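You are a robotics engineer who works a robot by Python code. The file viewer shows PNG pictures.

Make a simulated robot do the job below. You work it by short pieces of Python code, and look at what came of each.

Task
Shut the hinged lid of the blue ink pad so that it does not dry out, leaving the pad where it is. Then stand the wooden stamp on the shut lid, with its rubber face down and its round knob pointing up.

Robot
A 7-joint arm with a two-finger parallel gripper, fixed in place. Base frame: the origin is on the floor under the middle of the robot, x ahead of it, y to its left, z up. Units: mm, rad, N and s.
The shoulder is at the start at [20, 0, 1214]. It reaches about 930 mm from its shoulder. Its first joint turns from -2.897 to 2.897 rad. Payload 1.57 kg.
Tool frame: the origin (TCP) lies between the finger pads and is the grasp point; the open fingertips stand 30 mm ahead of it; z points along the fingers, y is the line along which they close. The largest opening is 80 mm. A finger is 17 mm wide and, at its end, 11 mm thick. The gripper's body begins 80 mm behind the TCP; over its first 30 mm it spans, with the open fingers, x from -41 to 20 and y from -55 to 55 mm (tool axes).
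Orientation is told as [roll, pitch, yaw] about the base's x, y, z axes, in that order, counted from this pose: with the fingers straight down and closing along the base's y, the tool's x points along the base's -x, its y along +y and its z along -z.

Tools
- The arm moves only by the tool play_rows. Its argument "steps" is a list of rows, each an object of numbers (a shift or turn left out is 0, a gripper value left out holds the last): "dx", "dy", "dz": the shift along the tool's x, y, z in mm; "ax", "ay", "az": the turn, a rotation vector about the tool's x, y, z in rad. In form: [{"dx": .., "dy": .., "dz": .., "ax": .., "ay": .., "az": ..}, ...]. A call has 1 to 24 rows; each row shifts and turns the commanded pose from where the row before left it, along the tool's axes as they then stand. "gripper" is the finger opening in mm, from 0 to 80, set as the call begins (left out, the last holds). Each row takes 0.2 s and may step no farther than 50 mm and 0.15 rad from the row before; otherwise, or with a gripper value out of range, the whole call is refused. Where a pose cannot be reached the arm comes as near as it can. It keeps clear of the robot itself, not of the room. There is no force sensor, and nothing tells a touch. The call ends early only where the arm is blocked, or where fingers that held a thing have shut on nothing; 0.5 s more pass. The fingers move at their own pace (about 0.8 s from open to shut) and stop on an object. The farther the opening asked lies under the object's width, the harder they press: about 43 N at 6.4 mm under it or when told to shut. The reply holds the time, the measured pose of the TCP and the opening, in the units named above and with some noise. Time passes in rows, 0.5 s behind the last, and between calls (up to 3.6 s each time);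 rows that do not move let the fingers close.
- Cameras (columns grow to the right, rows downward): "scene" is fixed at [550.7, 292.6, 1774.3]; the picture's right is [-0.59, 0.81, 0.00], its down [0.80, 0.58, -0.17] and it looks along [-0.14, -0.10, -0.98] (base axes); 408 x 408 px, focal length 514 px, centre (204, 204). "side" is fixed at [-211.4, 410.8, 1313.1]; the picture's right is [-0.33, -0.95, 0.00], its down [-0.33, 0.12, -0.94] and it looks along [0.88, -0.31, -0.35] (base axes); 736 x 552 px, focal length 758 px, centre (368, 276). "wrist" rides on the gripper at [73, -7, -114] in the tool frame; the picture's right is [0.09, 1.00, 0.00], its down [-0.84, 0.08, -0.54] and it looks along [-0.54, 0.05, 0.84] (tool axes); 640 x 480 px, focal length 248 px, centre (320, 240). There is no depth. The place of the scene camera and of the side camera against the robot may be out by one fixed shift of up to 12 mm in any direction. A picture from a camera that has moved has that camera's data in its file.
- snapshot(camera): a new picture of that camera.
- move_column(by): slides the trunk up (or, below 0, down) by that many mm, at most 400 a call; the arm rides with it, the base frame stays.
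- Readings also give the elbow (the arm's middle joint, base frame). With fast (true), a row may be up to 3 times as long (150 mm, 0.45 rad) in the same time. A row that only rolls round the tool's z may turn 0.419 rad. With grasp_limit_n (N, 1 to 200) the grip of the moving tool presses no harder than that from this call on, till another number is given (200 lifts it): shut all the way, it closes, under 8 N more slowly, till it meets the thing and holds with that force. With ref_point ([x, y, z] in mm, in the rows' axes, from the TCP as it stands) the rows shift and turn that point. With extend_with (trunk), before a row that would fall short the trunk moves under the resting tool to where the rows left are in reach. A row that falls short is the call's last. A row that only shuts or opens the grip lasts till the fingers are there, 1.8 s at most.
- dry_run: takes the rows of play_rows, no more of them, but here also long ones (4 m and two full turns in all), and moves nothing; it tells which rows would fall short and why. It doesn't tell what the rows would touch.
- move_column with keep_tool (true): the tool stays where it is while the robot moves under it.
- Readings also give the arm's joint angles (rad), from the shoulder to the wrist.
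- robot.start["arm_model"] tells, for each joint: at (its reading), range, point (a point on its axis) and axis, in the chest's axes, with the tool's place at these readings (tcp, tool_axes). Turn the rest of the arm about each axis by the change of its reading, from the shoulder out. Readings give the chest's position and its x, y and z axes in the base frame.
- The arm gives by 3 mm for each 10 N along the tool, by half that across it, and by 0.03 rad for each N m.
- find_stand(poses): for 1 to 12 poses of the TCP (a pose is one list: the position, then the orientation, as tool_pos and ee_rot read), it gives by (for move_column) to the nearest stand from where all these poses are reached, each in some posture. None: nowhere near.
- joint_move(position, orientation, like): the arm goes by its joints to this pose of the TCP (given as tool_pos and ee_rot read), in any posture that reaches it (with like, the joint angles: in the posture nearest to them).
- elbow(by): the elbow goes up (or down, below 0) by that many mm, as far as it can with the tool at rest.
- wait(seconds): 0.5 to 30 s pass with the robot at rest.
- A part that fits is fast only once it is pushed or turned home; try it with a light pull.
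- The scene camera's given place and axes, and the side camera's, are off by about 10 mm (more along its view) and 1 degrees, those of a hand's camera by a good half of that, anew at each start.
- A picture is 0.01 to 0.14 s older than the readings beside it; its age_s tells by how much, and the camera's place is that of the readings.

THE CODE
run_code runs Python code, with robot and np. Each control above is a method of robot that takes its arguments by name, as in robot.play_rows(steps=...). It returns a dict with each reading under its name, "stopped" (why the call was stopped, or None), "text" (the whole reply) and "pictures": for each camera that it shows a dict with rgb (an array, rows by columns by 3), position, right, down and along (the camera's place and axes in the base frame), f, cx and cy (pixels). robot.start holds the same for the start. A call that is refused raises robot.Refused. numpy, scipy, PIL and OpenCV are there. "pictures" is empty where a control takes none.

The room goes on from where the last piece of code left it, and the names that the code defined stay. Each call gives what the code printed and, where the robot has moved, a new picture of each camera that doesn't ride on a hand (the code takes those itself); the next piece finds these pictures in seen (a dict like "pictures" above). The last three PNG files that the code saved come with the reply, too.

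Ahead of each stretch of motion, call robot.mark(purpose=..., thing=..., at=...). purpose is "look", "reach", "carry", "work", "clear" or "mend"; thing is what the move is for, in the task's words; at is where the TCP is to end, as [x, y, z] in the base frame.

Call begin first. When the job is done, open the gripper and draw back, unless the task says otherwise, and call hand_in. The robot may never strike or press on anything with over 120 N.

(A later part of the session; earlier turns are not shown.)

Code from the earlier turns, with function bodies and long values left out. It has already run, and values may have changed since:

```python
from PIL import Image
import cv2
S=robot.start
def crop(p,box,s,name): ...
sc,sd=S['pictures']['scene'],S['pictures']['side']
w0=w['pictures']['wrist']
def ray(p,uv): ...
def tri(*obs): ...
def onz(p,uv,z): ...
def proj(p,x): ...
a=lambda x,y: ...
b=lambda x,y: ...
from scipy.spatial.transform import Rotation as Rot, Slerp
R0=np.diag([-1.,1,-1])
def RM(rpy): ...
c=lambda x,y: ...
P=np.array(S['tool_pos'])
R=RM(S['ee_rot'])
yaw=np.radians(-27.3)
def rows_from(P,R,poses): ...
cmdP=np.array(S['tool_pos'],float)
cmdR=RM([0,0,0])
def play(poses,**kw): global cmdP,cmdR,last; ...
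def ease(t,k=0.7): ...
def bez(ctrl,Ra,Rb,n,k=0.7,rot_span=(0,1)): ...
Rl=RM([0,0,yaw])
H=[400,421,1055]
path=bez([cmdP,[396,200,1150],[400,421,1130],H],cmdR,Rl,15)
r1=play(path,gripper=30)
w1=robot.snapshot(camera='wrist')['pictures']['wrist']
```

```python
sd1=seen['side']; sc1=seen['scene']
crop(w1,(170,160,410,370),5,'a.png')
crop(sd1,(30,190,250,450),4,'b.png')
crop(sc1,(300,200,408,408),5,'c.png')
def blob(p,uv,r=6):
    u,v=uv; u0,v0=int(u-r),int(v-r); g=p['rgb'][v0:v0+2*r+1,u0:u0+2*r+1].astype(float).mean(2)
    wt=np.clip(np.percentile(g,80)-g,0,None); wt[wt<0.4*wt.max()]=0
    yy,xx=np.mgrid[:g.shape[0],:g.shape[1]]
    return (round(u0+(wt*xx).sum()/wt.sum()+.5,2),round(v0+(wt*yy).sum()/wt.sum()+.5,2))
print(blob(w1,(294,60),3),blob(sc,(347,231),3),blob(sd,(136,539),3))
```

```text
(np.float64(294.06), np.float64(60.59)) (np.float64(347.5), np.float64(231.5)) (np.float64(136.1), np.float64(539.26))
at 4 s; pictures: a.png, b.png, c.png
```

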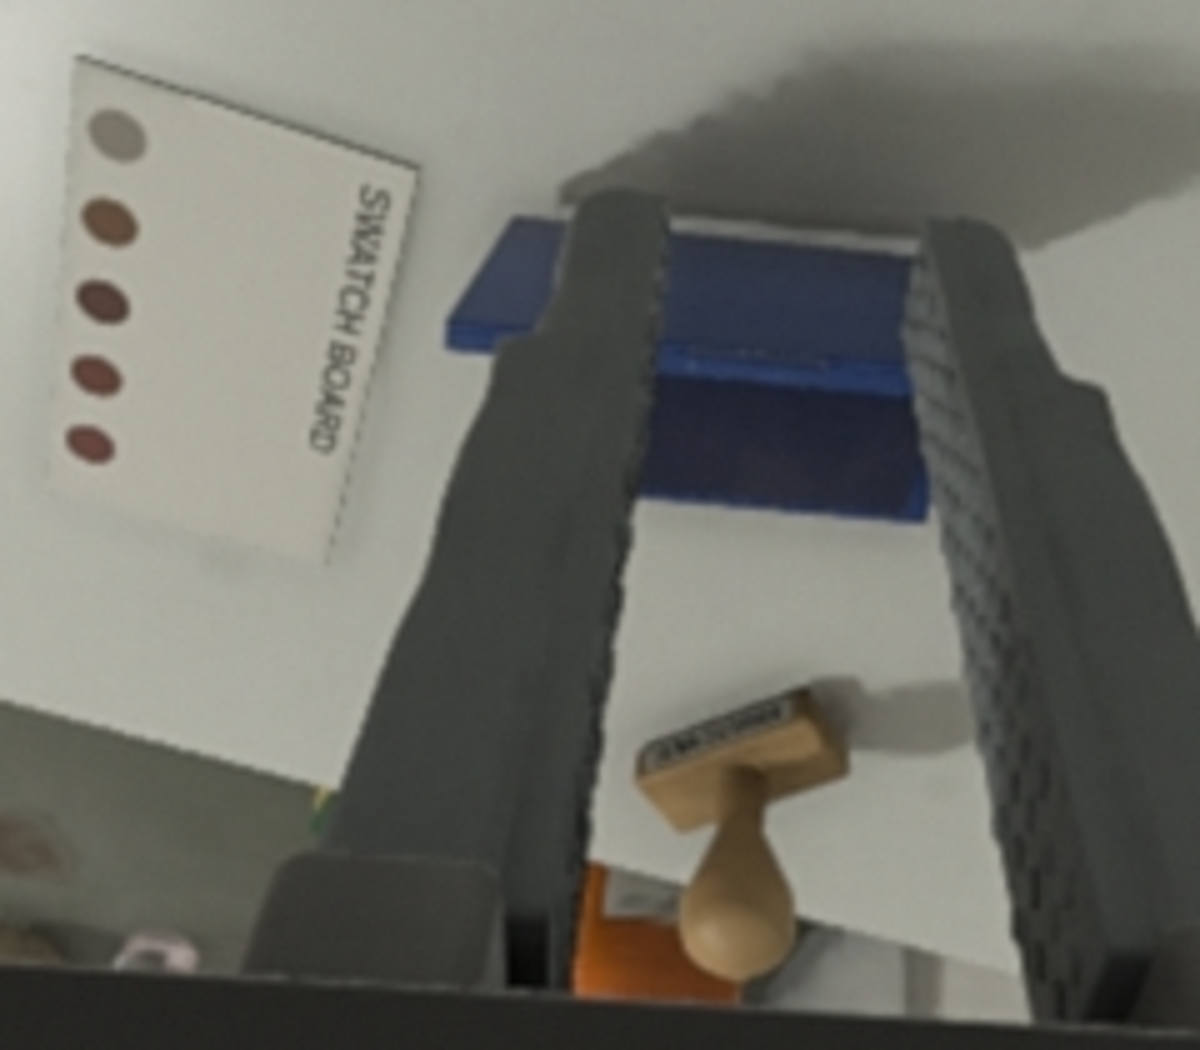

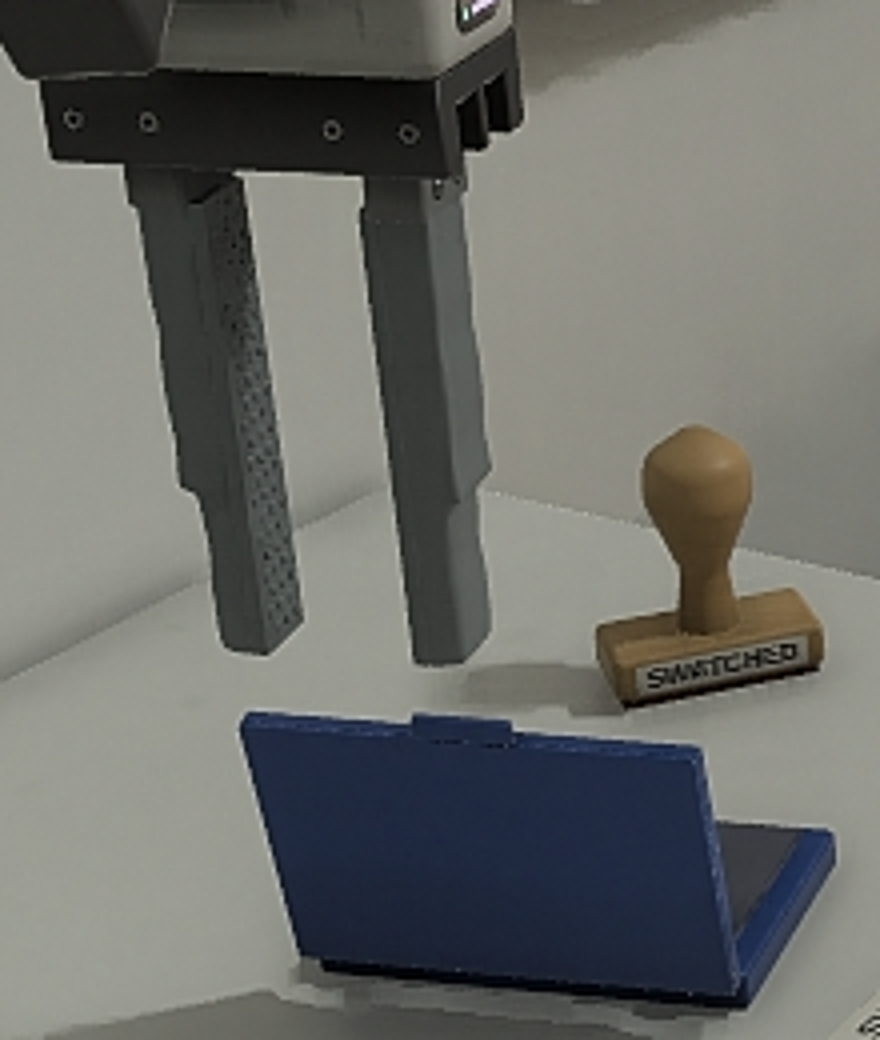

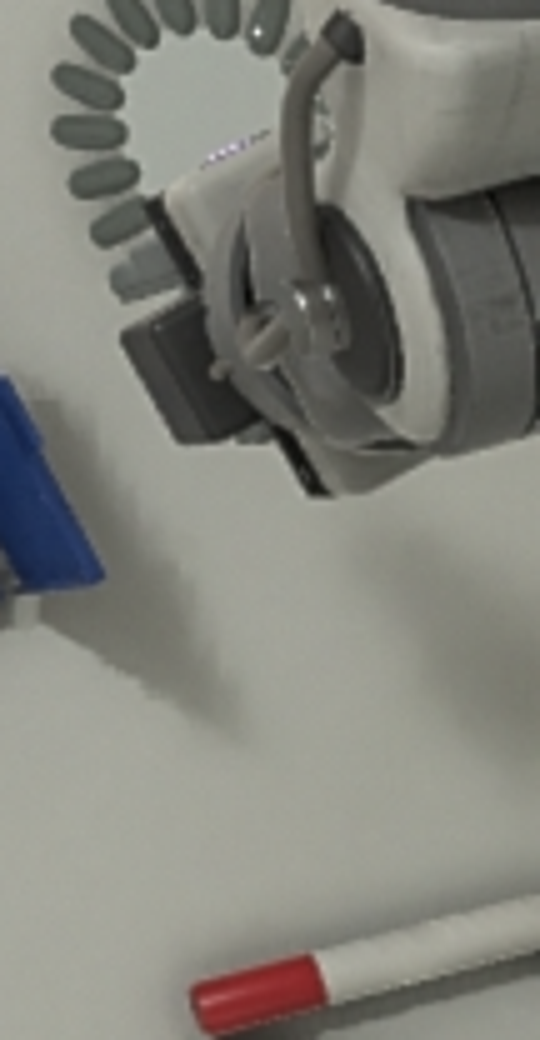

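```python
from scipy.optimize import least_squares
def cr(o,s): return lambda x,y:(o[0]+x/s,o[1]+y/s)
A7=cr((120,180),7);B5=cr((220,360),5);C6=cr((380,110),6);W5=cr((170,160),5);G0=cr((540,0),5);G1=cr((30,190),4)
views={'sc':('scene',sc),'sd':('side',sd),'w0':('wrist',w0),'w1':('wrist',w1)}
obs={}
for i,(p,q,r_,s_) in enumerate(zip([(552,284),(643,263),(735,242),(826,222),(917,201)],[(626,254),(580,309),(530,367),(478,427),(424,490)],[(670,479),(761,420),(855,359),(954,295),(1057,228)],[(91,444),(97,375),(103,302),(110,222),(118,135)])):
    obs['dot%d'%i]=(0.35,dict(sc=A7(*p),sd=B5(*q),w0=C6(*r_),w1=W5(*s_)))
obs['wheel']=(0.35,dict(w1=(294.06,60.59),sc=(347.5,231.5),sd=(136.1,539.26)))
obs['tc']=(0.8,dict(sc=A7(50,123),sd=B5(1098,92),w0=C6(158,567),w1=(138.5,290.5)))
obs['knob']=(0.8,dict(sc=a(214,714),sd=b(805,178),w0=c(432,1084),w1=W5(738,918)))
obs['card_a']=(0.6,dict(sd=B5(436,551),w0=C6(1117,147),w1=W5(78,58)))
obs['card_b']=(0.6,dict(sd=B5(77,455),sc=A7(1048,450),w1=W5(420,168)))
obs['C']=(0.8,dict(sc=a(432,295),sd=b(1010,706),w0=c(485,628)))
obs['D']=(0.8,dict(sc=a(620,657),w0=c(700,805),w1=W5(926,521)))
obs['lidA']=(0.8,dict(sc=a(760,122),sd=b(806,600),w1=W5(447,320)))
obs['lidB']=(0.8,dict(sc=a(967,513),sd=b(121,550)))
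obs['lidA0']=(0.8,dict(sd=b(862,953),w1=W5(513,217),w0=c(785,405)))
obs['st1']=(1,dict(sc=a(150,595),sd=b(992,392),w1=W5(636,778),w0=c(240,940)))
obs['st2']=(1,dict(sc=a(342,708),sd=b(688,452),w1=W5(810,718),w0=c(436,936)))
obs['st3']=(1,dict(sc=a(297,800),sd=b(657,402),w1=W5(848,772)))
obs['st4']=(1,dict(sc=a(98,688),sd=b(950,343),w1=W5(680,831),w0=c(212,1008)))
T0=(np.array(S['tool_pos']),RM(S['ee_rot']));T1=(np.array(r1['tool_pos']),RM(r1['ee_rot']))
screws=[('w1',T1,[(169.5,396),(251,400.5),(442,410.5),(517,415)]),('sd',T0,[G0(679,325),G0(610,328),G0(437,335),G0(367,337)]),('sd',T1,[G1(408,133),G1(332,130),G1(148,122),G1(72,118)])]
tips=[('sd',T1,(8.5,15,30),G1(267,655),1),('sd',T1,(-8.5,15,30),G1(303,622),1),('sd',T1,(8.5,-15,30),G1(413,663),1),
('w1',T1,(8.5,-15,30),W5(668,193),1.5),('w1',T1,(8.5,15,30),W5(928,215),1.5),('sd',T0,(-8.5,-40,30),G0(528,926),1),('sd',T0,(8.5,-40,30),G0(585,944),1),
('sc',T0,(-8.5,51,30),(678/8,617/8),1),('sc',T0,(8.5,51,30),(733/8,550/8),1)]
cams=['scene','side','wrist']
def fix(p,e):
    M=np.array([p['right'],p['down'],p['along']]).T; M2=M@Rot.from_rotvec(e[3:]).as_matrix()
    q=dict(p); q['position']=p['position']+M@e[:3]; q['right'],q['down'],q['along']=M2.T; return q
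def BA():
    names=list(obs)
    x0=np.r_[np.zeros(18),[17,35,19,-88],np.concatenate([tri(*[(views[v][1],uv) for v,uv in obs[n][1].items()])[0] for n in names])]
    def res(x,verbose=False):
        E={c_:x[6*i:6*i+6] for i,c_ in enumerate(cams)}; V={k:fix(p,E[c_]) for k,(c_,p) in views.items()}; out=[]
        for c_ in cams:
            k=0.5 if c_=='wrist' else 1
            out+=list(E[c_][:3]/(np.array([9,9,13])*k))+list(E[c_][3:]/(0.014*k))
        for i,n in enumerate(names):
            X=x[22+3*i:25+3*i]; rr={v:(proj(V[v],X)-uv) for v,uv in obs[n][1].items()}
            for v in rr: out+=list(rr[v]/obs[n][0])
            if verbose: print(n,X.round(1),{v:e.round(1).tolist() for v,e in rr.items()})
        xs,y1,y2,zs=x[18:22]
        for v,(P_,R_),uvs in screws:
            for y,uv in zip([-y1,-y2,y2,y1],uvs):
                e=proj(V[v],P_+R_@[xs,y,zs])-uv; out+=list(e/(1.5 if v[0]=='w' else 0.6))
                if verbose: print('screw',v,e.round(1),end='; ')
        for v,(P_,R_),t,uv,s_ in tips:
            e=proj(V[v],P_+R_@t)-uv; out+=list(e/s_)
            if verbose: print('tip',v,e.round(1),end='; ')
        return np.array(out)
    s=least_squares(res,x0,loss='soft_l1',x_scale='jac'); res(s.x,True)
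    print('\n',s.x[:18].reshape(3,6).round(4),s.x[18:22].round(1),s.cost)
    return {c_:s.x[6*i:6*i+6] for i,c_ in enumerate(cams)},{n:s.x[22+3*i:25+3*i] for i,n in enumerate(names)}
np.set_printoptions(suppress=True)
E,X=BA()
```

```text
dot0 [442.5 208.7 900.9] {'sc': [-0.1, -0.1], 'sd': [0.0, -0.0], 'w0': [0.1, 0.0], 'w1': [0.1, -0.0]}
dot1 [425.5 223.9 900.8] {'sc': [0.1, -0.0], 'sd': [-0.0, -0.0], 'w0': [-0.1, 0.0], 'w1': [-0.0, 0.0]}
dot2 [408.5 239.1 900.7] {'sc': [-0.0, 0.1], 'sd': [0.1, -0.1], 'w0': [0.0, -0.0], 'w1': [0.1, -0.1]}
dot3 [391.7 254.3 900.6] {'sc': [0.0, 0.0], 'sd': [0.1, -0.0], 'w0': [0.0, -0.0], 'w1': [0.1, -0.0]}
dot4 [374.8 269.5 900.5] {'sc': [-0.0, 0.2], 'sd': [0.0, 0.2], 'w0': [0.1, -0.0], 'w1': [-0.1, 0.2]}
wheel [312.1 424.1 899.4] {'w1': [-0.0, 0.0], 'sc': [-0.0, -0.1], 'sd': [-0.1, 0.0]}
tc [479.9  85.6 898.1] {'sc': [0.5, -0.4], 'sd': [-0.1, -0.3], 'w0': [-0.6, -0.2], 'w1': [0.3, 0.1]}
knob [610.7 325.4 962.2] {'sc': [0.8, 0.1], 'sd': [0.2, -0.2], 'w0': [-0.3, 0.8], 'w1': [-0.1, -0.5]}
card_a [356.8 272.2 899.9] {'sd': [-0.3, -0.1], 'w0': [-0.2, -0.1], 'w1': [-0.2, -0.0]}
card_b [406.6 328.9 900.9] {'sd': [-0.4, 0.1], 'sc': [-0.2, -0.0], 'w1': [-0.3, 0.1]}
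C [490.8 310.5 908.8] {'sc': [0.0, -0.2], 'sd': [-0.0, 0.1], 'w0': [0.0, 0.4]}
D [541.  406.6 908.9] {'sc': [-0.1, 0.1], 'w0': [0.1, 0.1], 'w1': [-0.0, -0.1]}
lidA [411.1 352.  978. ] {'sc': [-0.2, -0.1], 'sd': [-0.8, 0.4], 'w1': [-0.6, 0.4]}
lidB [462.1 448.5 977.7] {'sc': [0.1, 0.1], 'sd': [0.1, 0.0]}
lidA0 [422.3 346.3 908.8] {'sd': [-0.3, -0.3], 'w1': [-0.1, -0.2], 'w0': [-0.3, -0.3]}
st1 [600.8 294.3 914.8] {'sc': [-0.3, 0.2], 'sd': [-0.0, 0.9], 'w1': [-0.5, 0.3], 'w0': [0.5, 0.5]}
st2 [594.7 353.3 914.8] {'sc': [0.0, 0.1], 'sd': [0.1, 0.5], 'w1': [-0.4, 0.0], 'w0': [0.3, 1.1]}
st3 [620.7 356.6 914.7] {'sc': [-0.2, -0.1], 'sd': [-0.1, -0.2], 'w1': [0.1, -0.3]}
st4 [628.1 297.7 914.9] {'sc': [0.2, 0.2], 'sd': [0.2, -0.1], 'w1': [-0.0, -0.1], 'w0': [0.0, 0.0]}
screw w1 [0.2 0.2]; screw w1 [0.4 0. ]; screw w1 [0.3 0.1]; screw w1 [ 0.  -0.4]; screw sd [0.1 0. ]; screw sd [ 0.1 -0.1]; screw sd [ 0.2 -0.1]; screw sd [-0.2  0. ]; screw sd [0.2 0.1]; screw sd [ 0.1 -0. ]; screw sd [-0.1 -0.1]; screw sd [0.3 0.1]; tip sd [0.8 0. ]; tip sd [ 1.1 -0.8]; tip sd [-1.4  0.4]; tip w1 [ 1.3 -0.9]; tip w1 [-2.1 -1.1]; tip sd [-0.5 -0.4]; tip sd [-0.7  0. ]; tip sc [-0.4  0.4]; tip sc [ 0.6 -1.1]; 
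 [[ 6.5112 -6.2869 12.2361  0.0048 -0.0016  0.0123]
 [-0.3261  2.1548  2.6334 -0.0046  0.0011 -0.002 ]
 [-1.9661 -2.1657  5.2813 -0.0109 -0.0096 -0.0013]] [ 18.8  33.8  18.6 -88.6] 14.729673200486404
at 4 s; pictures: none, as the robot has not moved
```

```python
yaw=np.radians(-27.7); Rl=RM([0,0,yaw]); nv=np.array([np.cos(yaw),np.sin(yaw),0]); hv=np.array([-nv[1],nv[0],0]); ez=np.array([0,0,1.])
F=(X['C']+X['D'])/2; F[2]=0
scf,sdf=fix(sc,E['scene']),fix(sd,E['side'])
for n_,uv in dict(E=a(657,180),F=a(842,540),hA=a(668,175),hB=a(860,530)).items():
    x=onz(scf,uv,909); print(n_,x.round(1),round((x-F)@nv,1),round((x-F)@hv,1))
def tcp(n_,z): return F+nv*(n_-8.5)+ez*(z+30)
def arc(th,r=57,t=6):
    th=np.radians(th); return tcp(-71.5+r*np.cos(th)-t*np.sin(th),910+r*np.sin(th)+t*np.cos(th))
p1=bez([cmdP,tcp(-120,985),tcp(-116,965),tcp(-96,965)],cmdR,Rl,6,k=0.6)
robot.mark(purpose='work',thing='hinged lid of the blue ink pad',at=arc(0).round(1).tolist())
p2=[(tcp(-90,965.5),Rl),(tcp(-84,966),Rl)]+[(arc(t),Rl) for t in (90,83,76,70)]
r2=play(p1+p2)
w2=robot.snapshot(camera='wrist')['pictures']['wrist']
s2=robot.snapshot(camera='side')['pictures']['side']
def overlay(p,cam,pts,box,s,name):
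    q=fix(p,E[cam]); im=np.array(Image.fromarray(p['rgb']).crop(box).resize(((box[2]-box[0])*s,(box[3]-box[1])*s),Image.BICUBIC))
    for x in pts:
        u=(proj(q,x)-box[:2])*s; cv2.circle(im,(int(u[0]),int(u[1])),4,(255,0,0),1)
    Image.fromarray(im).save(name)
ref=[X[k] for k in('C','D','lidA0','knob','dot0','dot4','st1','st2','st3','st4')]
overlay(w2,'wrist',ref,(100,100,500,400),3,'a.png'); overlay(s2,'side',ref,(70,280,270,460),6,'b.png')
```

```text
E [429.5 343.3 909. ] -69.4 -53.7
F [480.8 438.3 909. ] -68.2 54.3
hA [426.6 345.  909. ] -72.8 -53.6
hB [475.8 440.8 909. ] -73.8 54.2
time_s: 6.4
tool_pos: [457.0, 390.4, 995.9]
ee_rot: [0.0, -0.004, -0.479]
width: 30.2
joint angles: [-0.695, 0.895, 0.058, 1.37, -0.063, 0.874, 1.25]
elbow: [252.0, 195.6, 1411.1]
joints allow a turn about the tool's z of: [2.269, -4.887]
trunk travel left (down, up): [-394.0, 86.0]
chest position: [0.8, -0.1, 1213.7]
chest axes: [[1.0, 0.0, 0.0], [0.0, 1.0, 0.0], [0.0, 0.0, 1.0]]
stopped None err [-0.4  1.1  0.3] [-0.0019 -0.0035  0.0045]
at 6 s; pictures: scene, side, a.png, b.png
```

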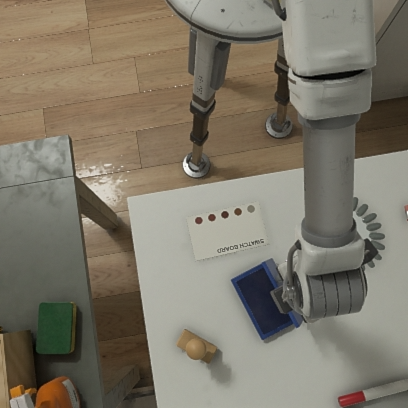

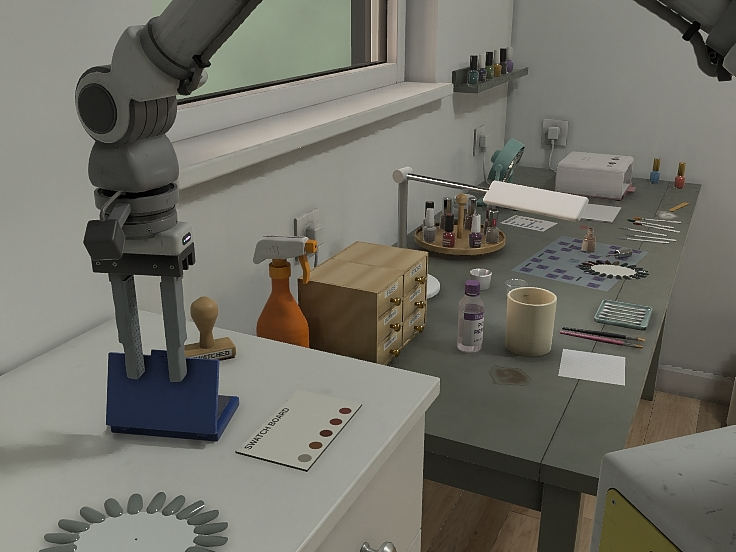

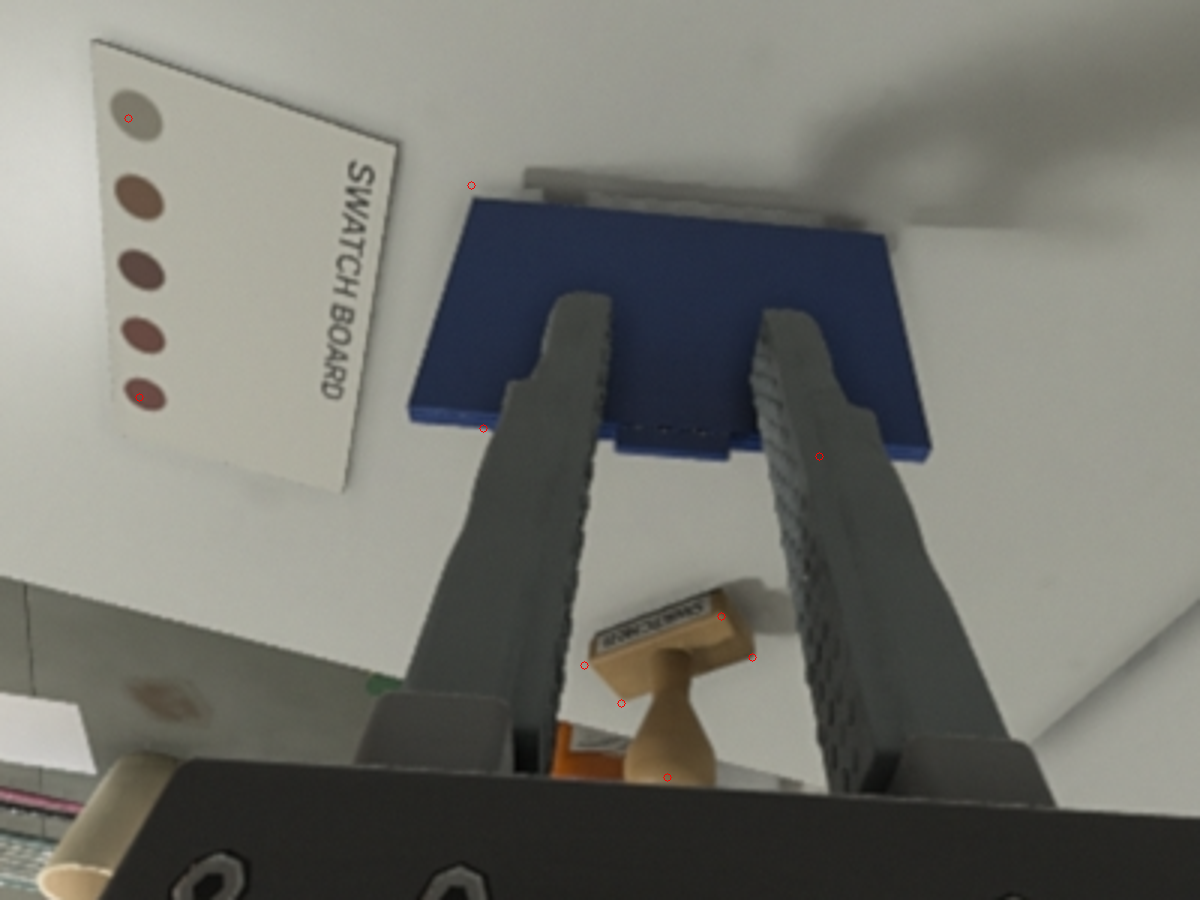

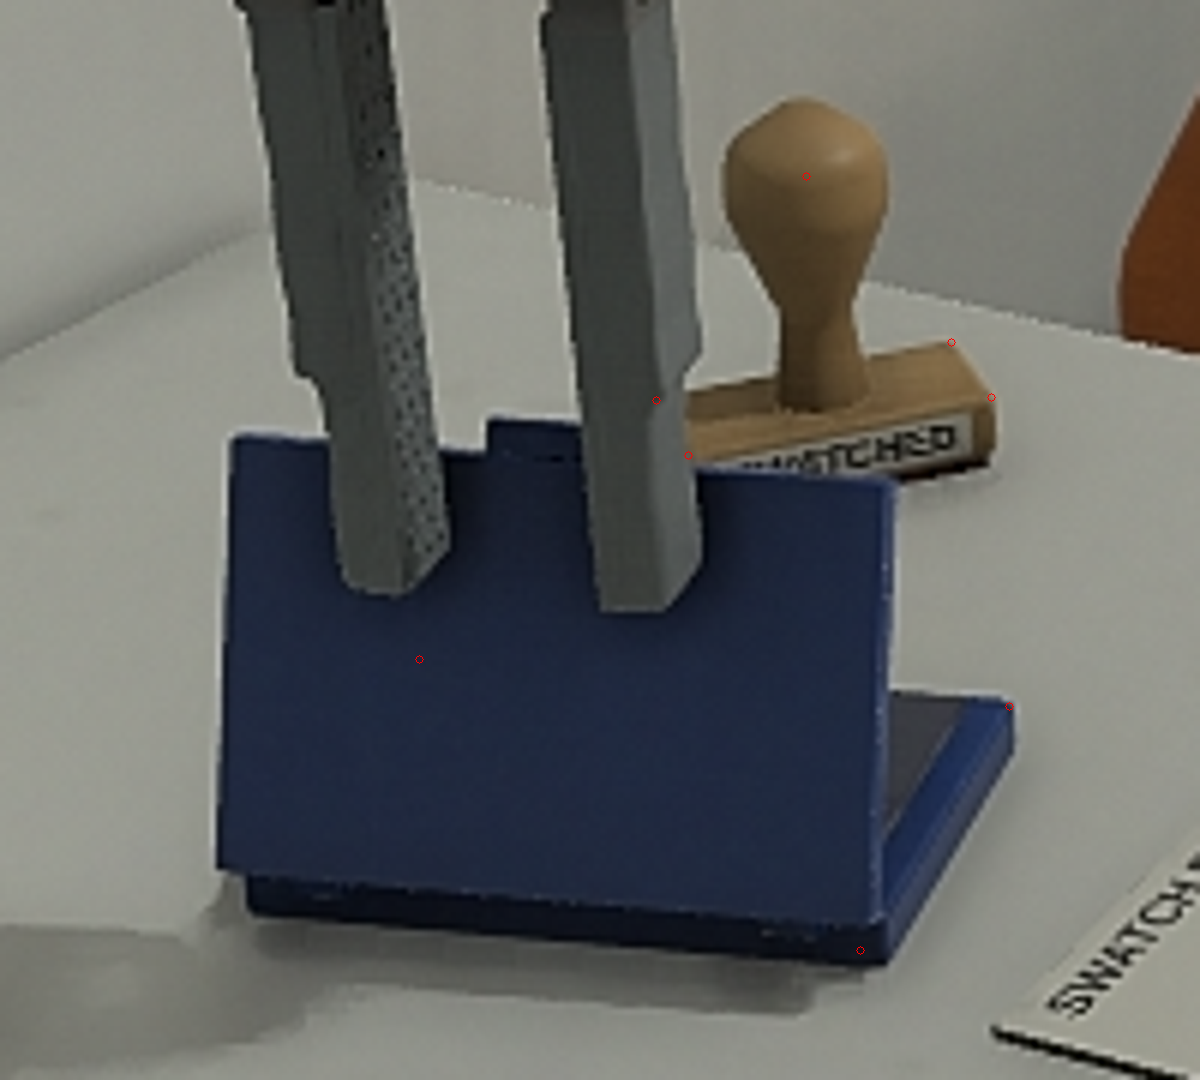

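```python
W3=cr((100,100),3); w2f=fix(w2,E['wrist'])
def loc(x): return np.array([(x-F)@nv,(x-F)@hv,x[2]]).round(1)
for k,p,q in [('A',(409,405),(886,490)),('B',(931,446),(231,442)),('A0',(474,198),(873,922)),('B0',(885,235),(217,867))]:
    x,e=tri((w2f,W3(*p)),(sdf,b(*q))); print(k,loc(x),e)
for k in('lidA','lidB','lidA0','C'): print(k,loc(X[k]))
print('bottom back corner before/after',loc(onz(sdf,b(880,973),898.5)),loc(onz(sdf,b(886,966),898.5)),loc(onz(sdf,b(245,917),898.5)),loc(onz(sdf,b(251,913),898.5)))
overlay(seen['scene'],'scene',ref,(160,230,340,390),6,'a.png')
```

```text
A [-51.9 -54.  976.8] [0.9, 0.9]
B [-54.8  53.7 979.1] [0.0, 0.0]
A0 [-74.  -54.4 911.4] [1.2, 1.2]
B0 [-75.8  54.4 913. ] [0.3, 0.3]
lidA [-89.7 -54.5 978. ]
lidB [-89.5  54.6 977.7]
lidA0 [-77.2 -54.4 908.8]
C [  0.1 -54.2 908.8]
bottom back corner before/after [-67.7 -53.6 898.5] [-65.6 -53.8 898.5] [-67.9  55.  898.5] [-66.6  54.6 898.5]
at 6 s; pictures: a.png
```

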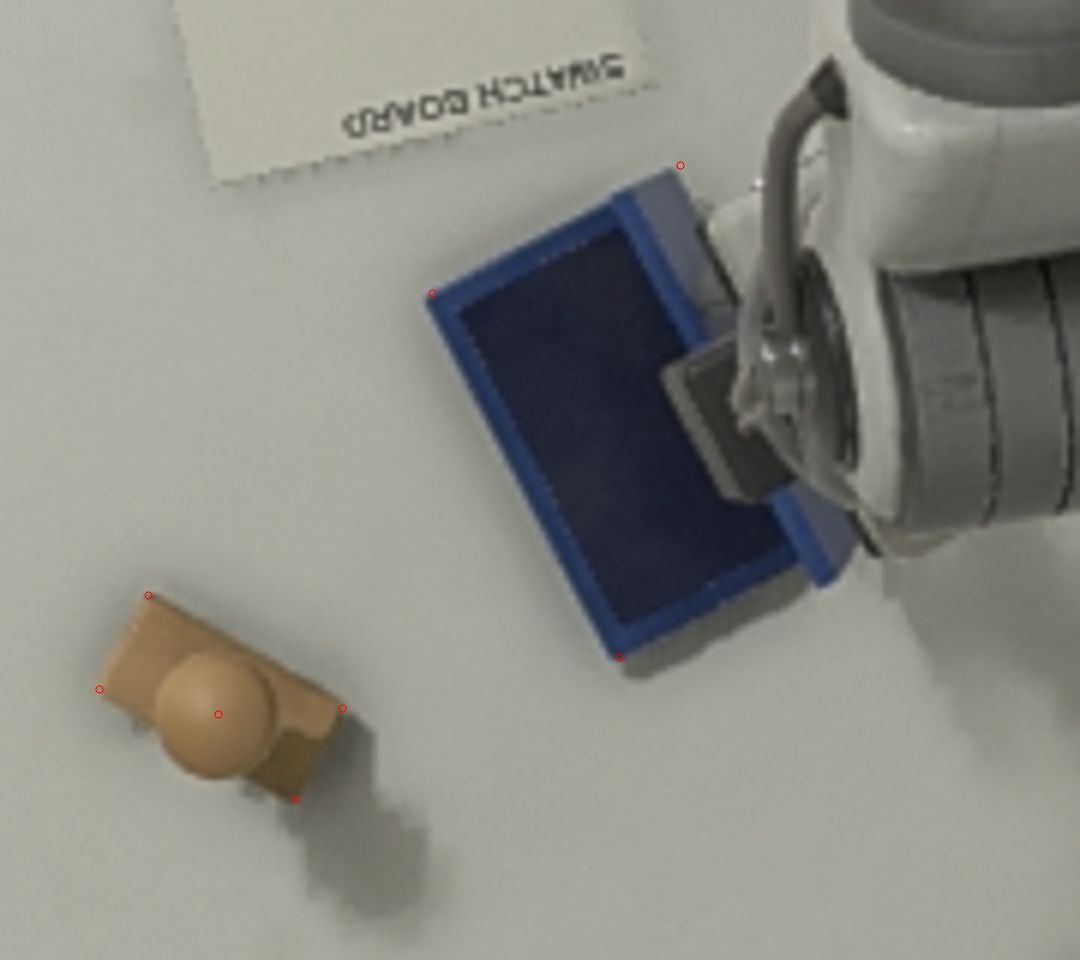

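```python
def arc(th,r=56.5,t=7):
    th=np.radians(th); return tcp(-68.5+r*np.cos(th)-t*np.sin(th),909.3+r*np.sin(th)+t*np.cos(th))
ths=[66,59,51,43,35,27,20,13,7,3,0,-1.8]
robot.mark(purpose='work',thing='hinged lid of the blue ink pad',at=arc(-1.8,56).round(1).tolist())
r3=play([(arc(t,r),Rl) for t,r in zip(ths,np.linspace(56.6,56,len(ths)))])
w3=robot.snapshot(camera='wrist')['pictures']['wrist']
s3=robot.snapshot(camera='side')['pictures']['side']
overlay(w3,'wrist',ref,(100,80,500,380),3,'a.png'); overlay(s3,'side',ref,(70,280,270,460),6,'b.png')
```

```text
time_s: 9.2
tool_pos: [495.8, 369.8, 947.2]
ee_rot: [0.002, -0.004, -0.479]
width: 30.2
joint angles: [-0.63, 1.026, 0.052, 1.271, -0.065, 0.845, 1.178]
elbow: [281.5, 194.9, 1371.2]
joints allow a turn about the tool's z of: [2.269, -4.712]
trunk travel left (down, up): [-394.0, 86.0]
chest position: [0.5, -0.3, 1213.8]
chest axes: [[1.0, 0.0, 0.0004], [0.0, 1.0, 0.0002], [-0.0004, -0.0002, 1.0]]
stopped None err [-1.7  1.6  2.7] [-0.0001 -0.0045  0.0045]
at 9 s; pictures: scene, side, a.png, b.png
```

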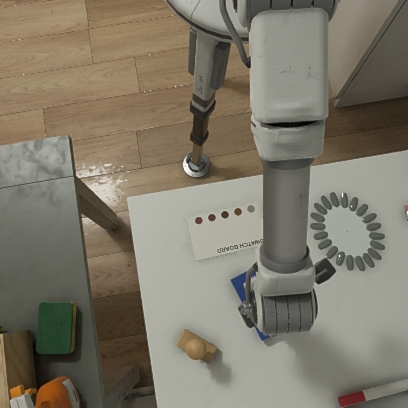

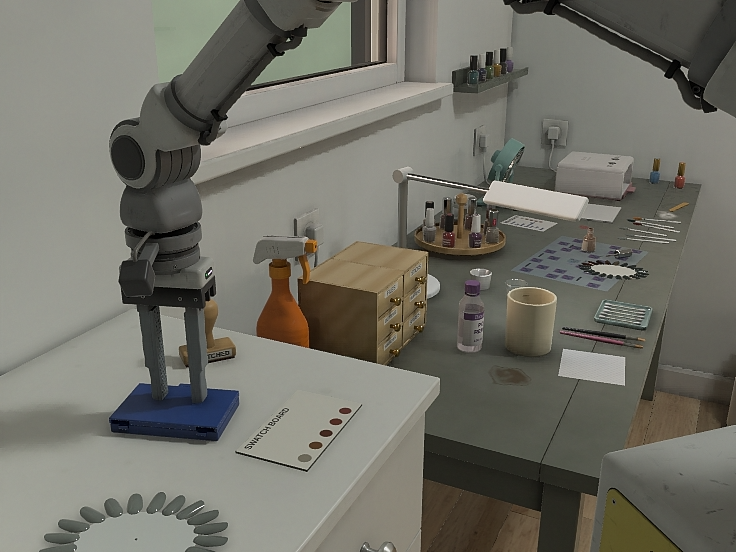

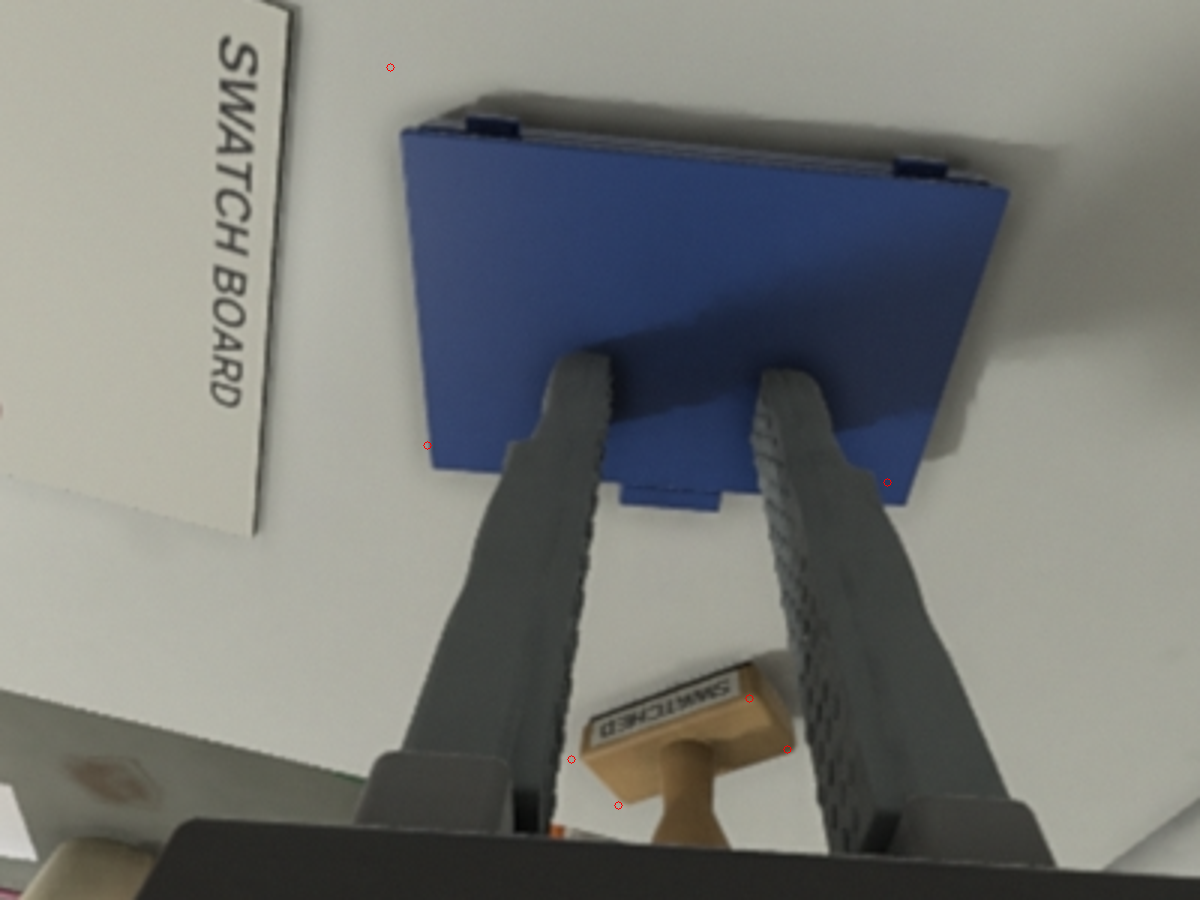

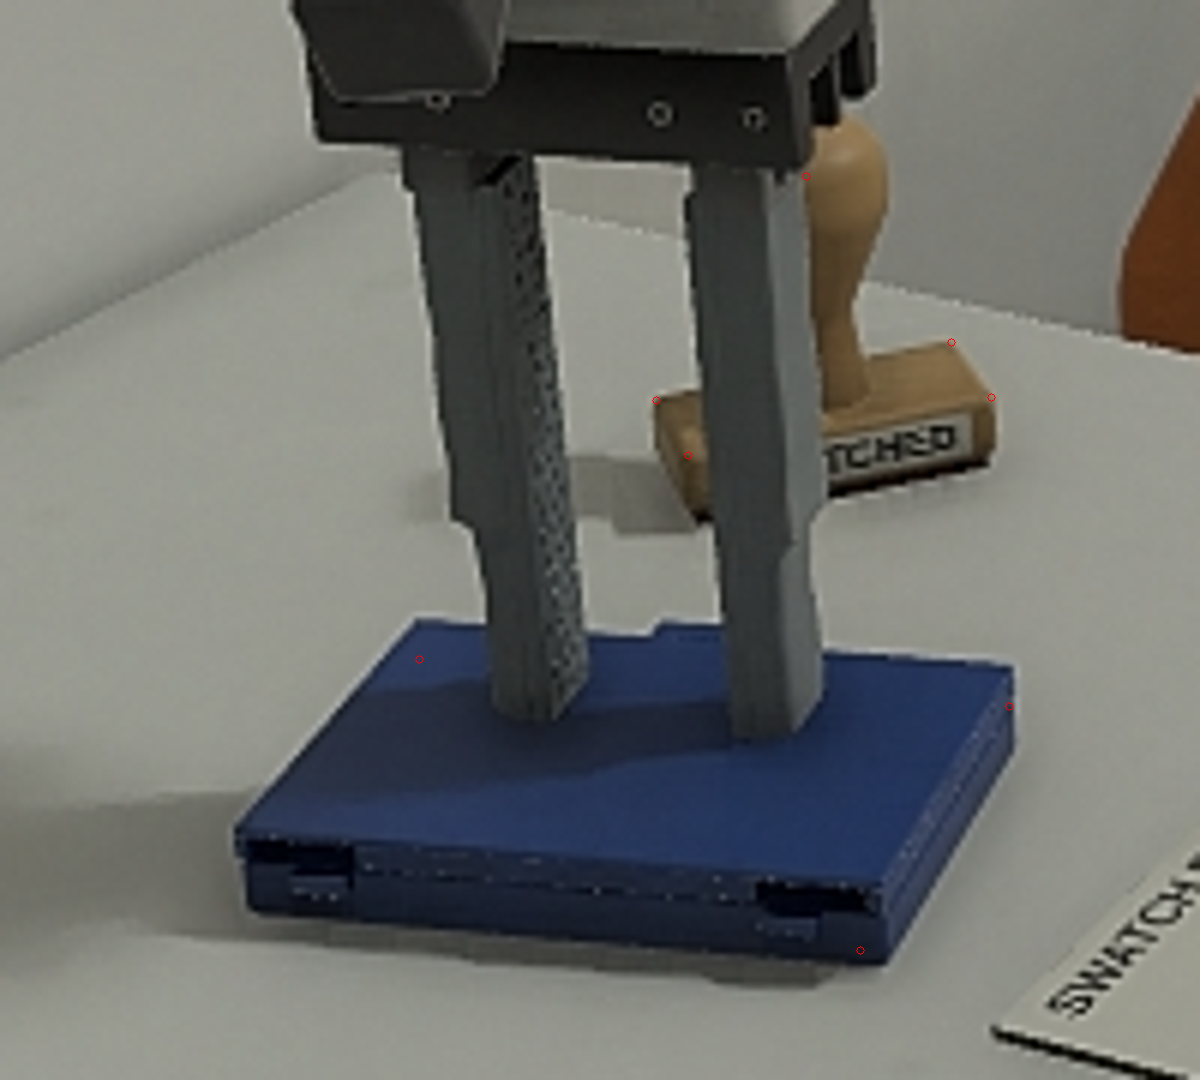

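```python
def avg(cam,n=6):
    ps=[robot.snapshot(camera=cam)['pictures'][cam] for _ in range(n)]
    q=dict(ps[-1]); q['rgb']=np.mean([p['rgb'] for p in ps],0).astype(np.uint8); return q
s3=avg('side')
def bright(p,box,s,name,g=0.55):
    im=(255*(p['rgb']/255.)**g).astype(np.uint8); im=Image.fromarray(im).crop(box); im.resize((im.width*s,im.height*s),Image.BICUBIC).save(name)
bright(s3,(190,380,250,450),16,'a.png')
W3=cr((100,80),3); w3f=fix(w3,E['wrist'])
for k,p,q in [('frontA',(433,467),(1013,665)),('frontB',(906,505),(418,620)),('backA',(402,131),(880,882)),('backB',(1008,188),(235,828))]:
    x,e=tri((w3f,W3(*p)),(sdf,b(*q))); print(k,loc(x),e,loc(onz(sdf,b(*q),916.5)),loc(onz(w3f,W3(*p),916.5)))
print(loc(onz(sdf,b(1014,748),898.5)),loc(onz(sdf,b(886,966),898.5)))
K=X['knob']; print('knob dia',(888-723)/6/sdf['f']*((K-sdf['position'])@sdf['along']), 122/6/scf['f']*((K-scf['position'])@scf['along']))
print((X['st1']+X['st2']+X['st3']+X['st4'])/4)
overlay(sd,'side',[[K[0],K[1],z] for z in range(900,990,10)],(165,285,250,375),12,'b.png')
```

```text
frontA [  3.8 -52.9 913.8] [1.4, 1.4] [  1.2 -54.9 916.5] [  0.7 -51.  916.5]
frontB [  1.6  55.9 915.8] [1.3, 1.3] [  0.5  53.9 916.5] [  0.7  56.9 916.5]
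backA [-67.1 -53.1 914.2] [1.5, 1.5] [-69.  -55.3 916.5] [-68.5 -51.  916.5]
backB [-68.8  55.1 916.1] [1.0, 1.0] [-69.6  53.6 916.5] [-69.1  55.9 916.5]
[  3.5 -53.3 898.5] [-65.6 -53.8 898.5]
knob dia 31.703684003558266 30.61381557427042
[611.07134839 325.46231721 914.77172165]
at 9 s; pictures: a.png, b.png
```

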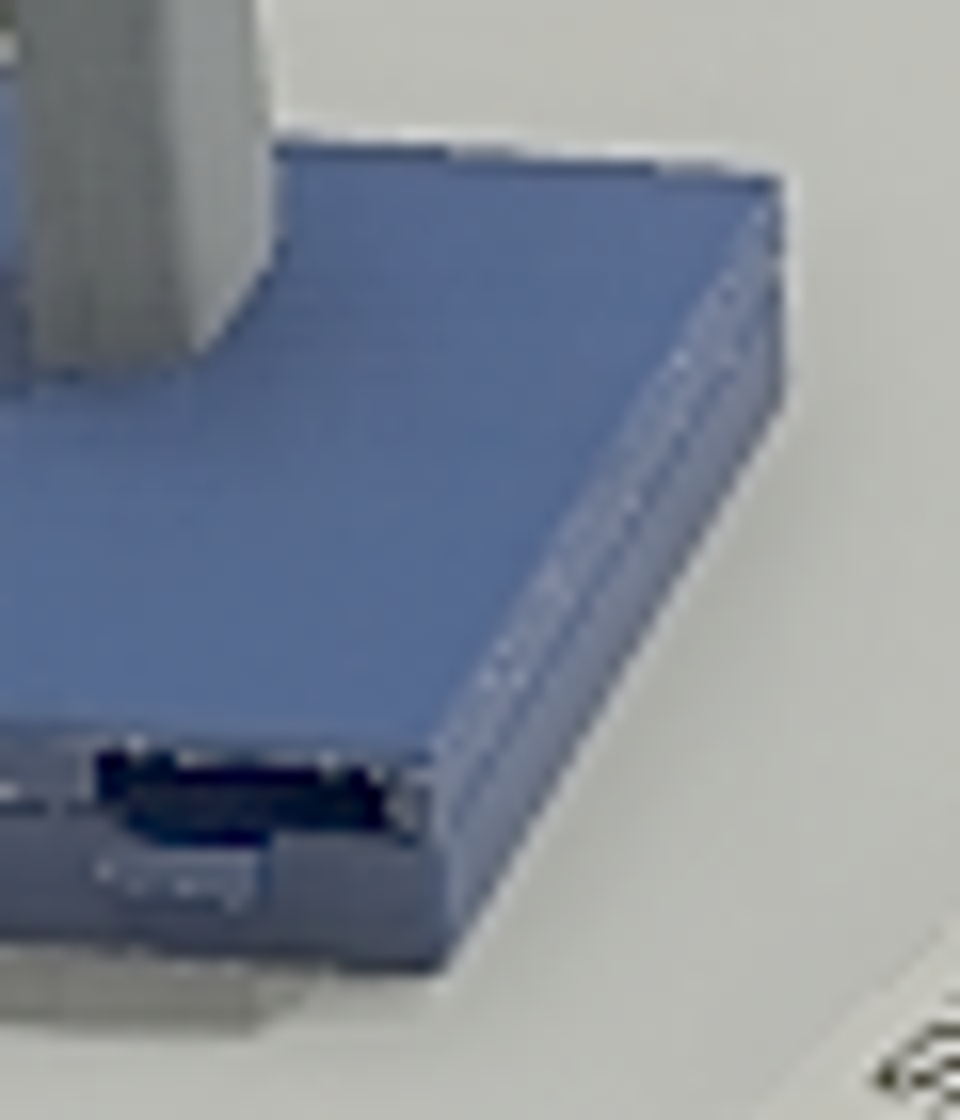

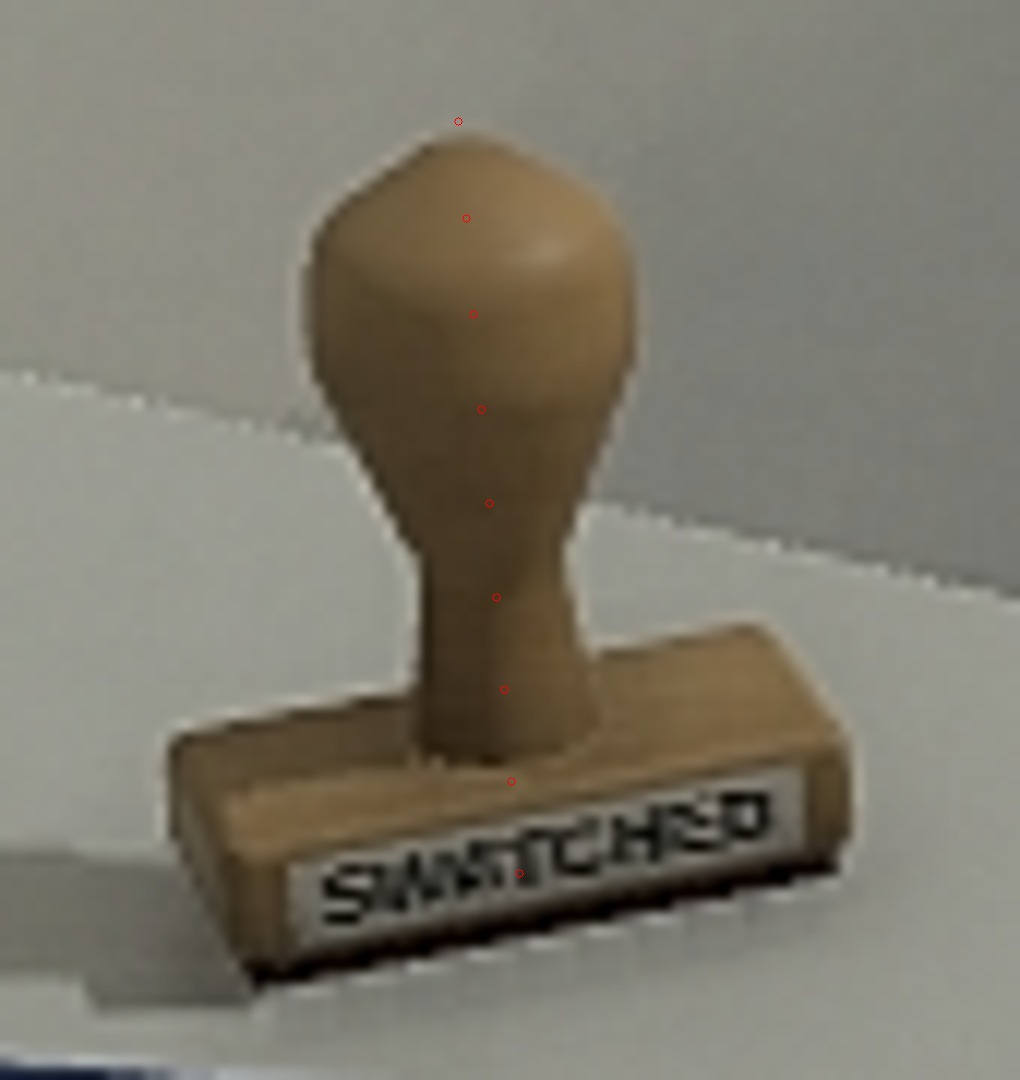

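```python
yg=np.radians(6.5); Rg=RM([0,-0.15,yg])
K=np.array([611.0,325.8,961.]); G=K-Rg[:,2]*5
Hs=G-Rg[:,2]*48
up=cmdP+[0,0,34]+nv*3
pa=[(cmdP+[0,0,6],Rl),(cmdP+[0,0,19]+nv*0.5,Rl),(up,Rl)]
pb=bez([up,up+[8,-4,50],Hs+[-20,2,35],Hs],Rl,Rg,8,k=0.6,rot_span=(0,0.9))
def clear(p,R_,wd):
    q=R_.T@(K+[0,0,2]-p); out=[]
    for s in(1,-1):
        lo=np.array([-8.5,wd/2,-80]);hi=np.array([8.5,wd/2+15,30]);qq=q*[1,s,1]
        out.append(np.linalg.norm(qq-np.clip(qq,lo,hi))-17)
    return round(min(out),1)
print([clear(p,R_,60) for p,R_ in pb])
d=robot.dry_run(steps=rows_from(cmdP,cmdR,pa+pb+[(G,Rg)]))['text']; print(d)
print([round(np.linalg.norm([r['ax'],r['ay'],r['az']]),3) for r in rows_from(up,Rl,pb)])
assert 'every row' in d and min(clear(p,R_,60) for p,R_ in pb)>12
robot.mark(purpose='clear',thing='hinged lid of the blue ink pad',at=up.round(1).tolist())
play(pa)
robot.mark(purpose='reach',thing='wooden stamp',at=G.round(1).tolist())
r4=play(pb,gripper=60)
w4=avg('wrist',3); s4=avg('side',3)
T4=(np.array(r4['tool_pos']),RM(r4['ee_rot']))
ax=[T4[0]+T4[1]@[0,y,30] for y in(-30,0,30)]
overlay(w4,'wrist',ref+ax,(170,80,470,305),4,'a.png'); overlay(s4,'side',ref+ax,(90,220,290,450),5,'b.png')
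```

```text
[np.float64(91.1), np.float64(85.3), np.float64(71.0), np.float64(54.0), np.float64(39.3), np.float64(29.5), np.float64(23.9), np.float64(19.6)]
every row is in reach
[np.float64(0.05), np.float64(0.079), np.float64(0.101), np.float64(0.113), np.float64(0.113), np.float64(0.101), np.float64(0.06), np.float64(0.0)]
time_s: 10.3
tool_pos: [497.6, 365.8, 979.6]
ee_rot: [0.0, -0.004, -0.479]
width: 30.2
joint angles: [-0.625, 0.965, 0.052, 1.281, -0.061, 0.894, 1.171]
elbow: [275.7, 184.8, 1391.8]
joints allow a turn about the tool's z of: [2.443, -4.712]
trunk travel left (down, up): [-394.0, 86.0]
chest position: [0.9, -0.0, 1213.7]
chest axes: [[1.0, 0.0, -0.0001], [0.0, 1.0, -0.0001], [0.0001, 0.0001, 1.0]]
stopped None err [-2.5 -1.   1.1] [-0.0019 -0.0035  0.0045]
time_s: 12.3
tool_pos: [603.3, 325.4, 1013.9]
ee_rot: [-0.002, -0.151, 0.113]
width: 60.4
joint angles: [-0.459, 1.025, 0.141, 1.066, -0.227, 0.93, 0.538]
elbow: [310.2, 153.2, 1369.6]
joints allow a turn about the tool's z of: [2.967, -3.84]
trunk travel left (down, up): [-394.0, 86.0]
chest position: [0.7, -0.1, 1213.7]
chest axes: [[1.0, 0.0, 0.0001], [0.0, 1.0, 0.0], [-0.0001, 0.0, 1.0]]
stopped None err [0.2 0.5 0.5] [-0.0019 -0.0012 -0.0007]
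at 12 s; pictures: scene, side, a.png, b.png
```

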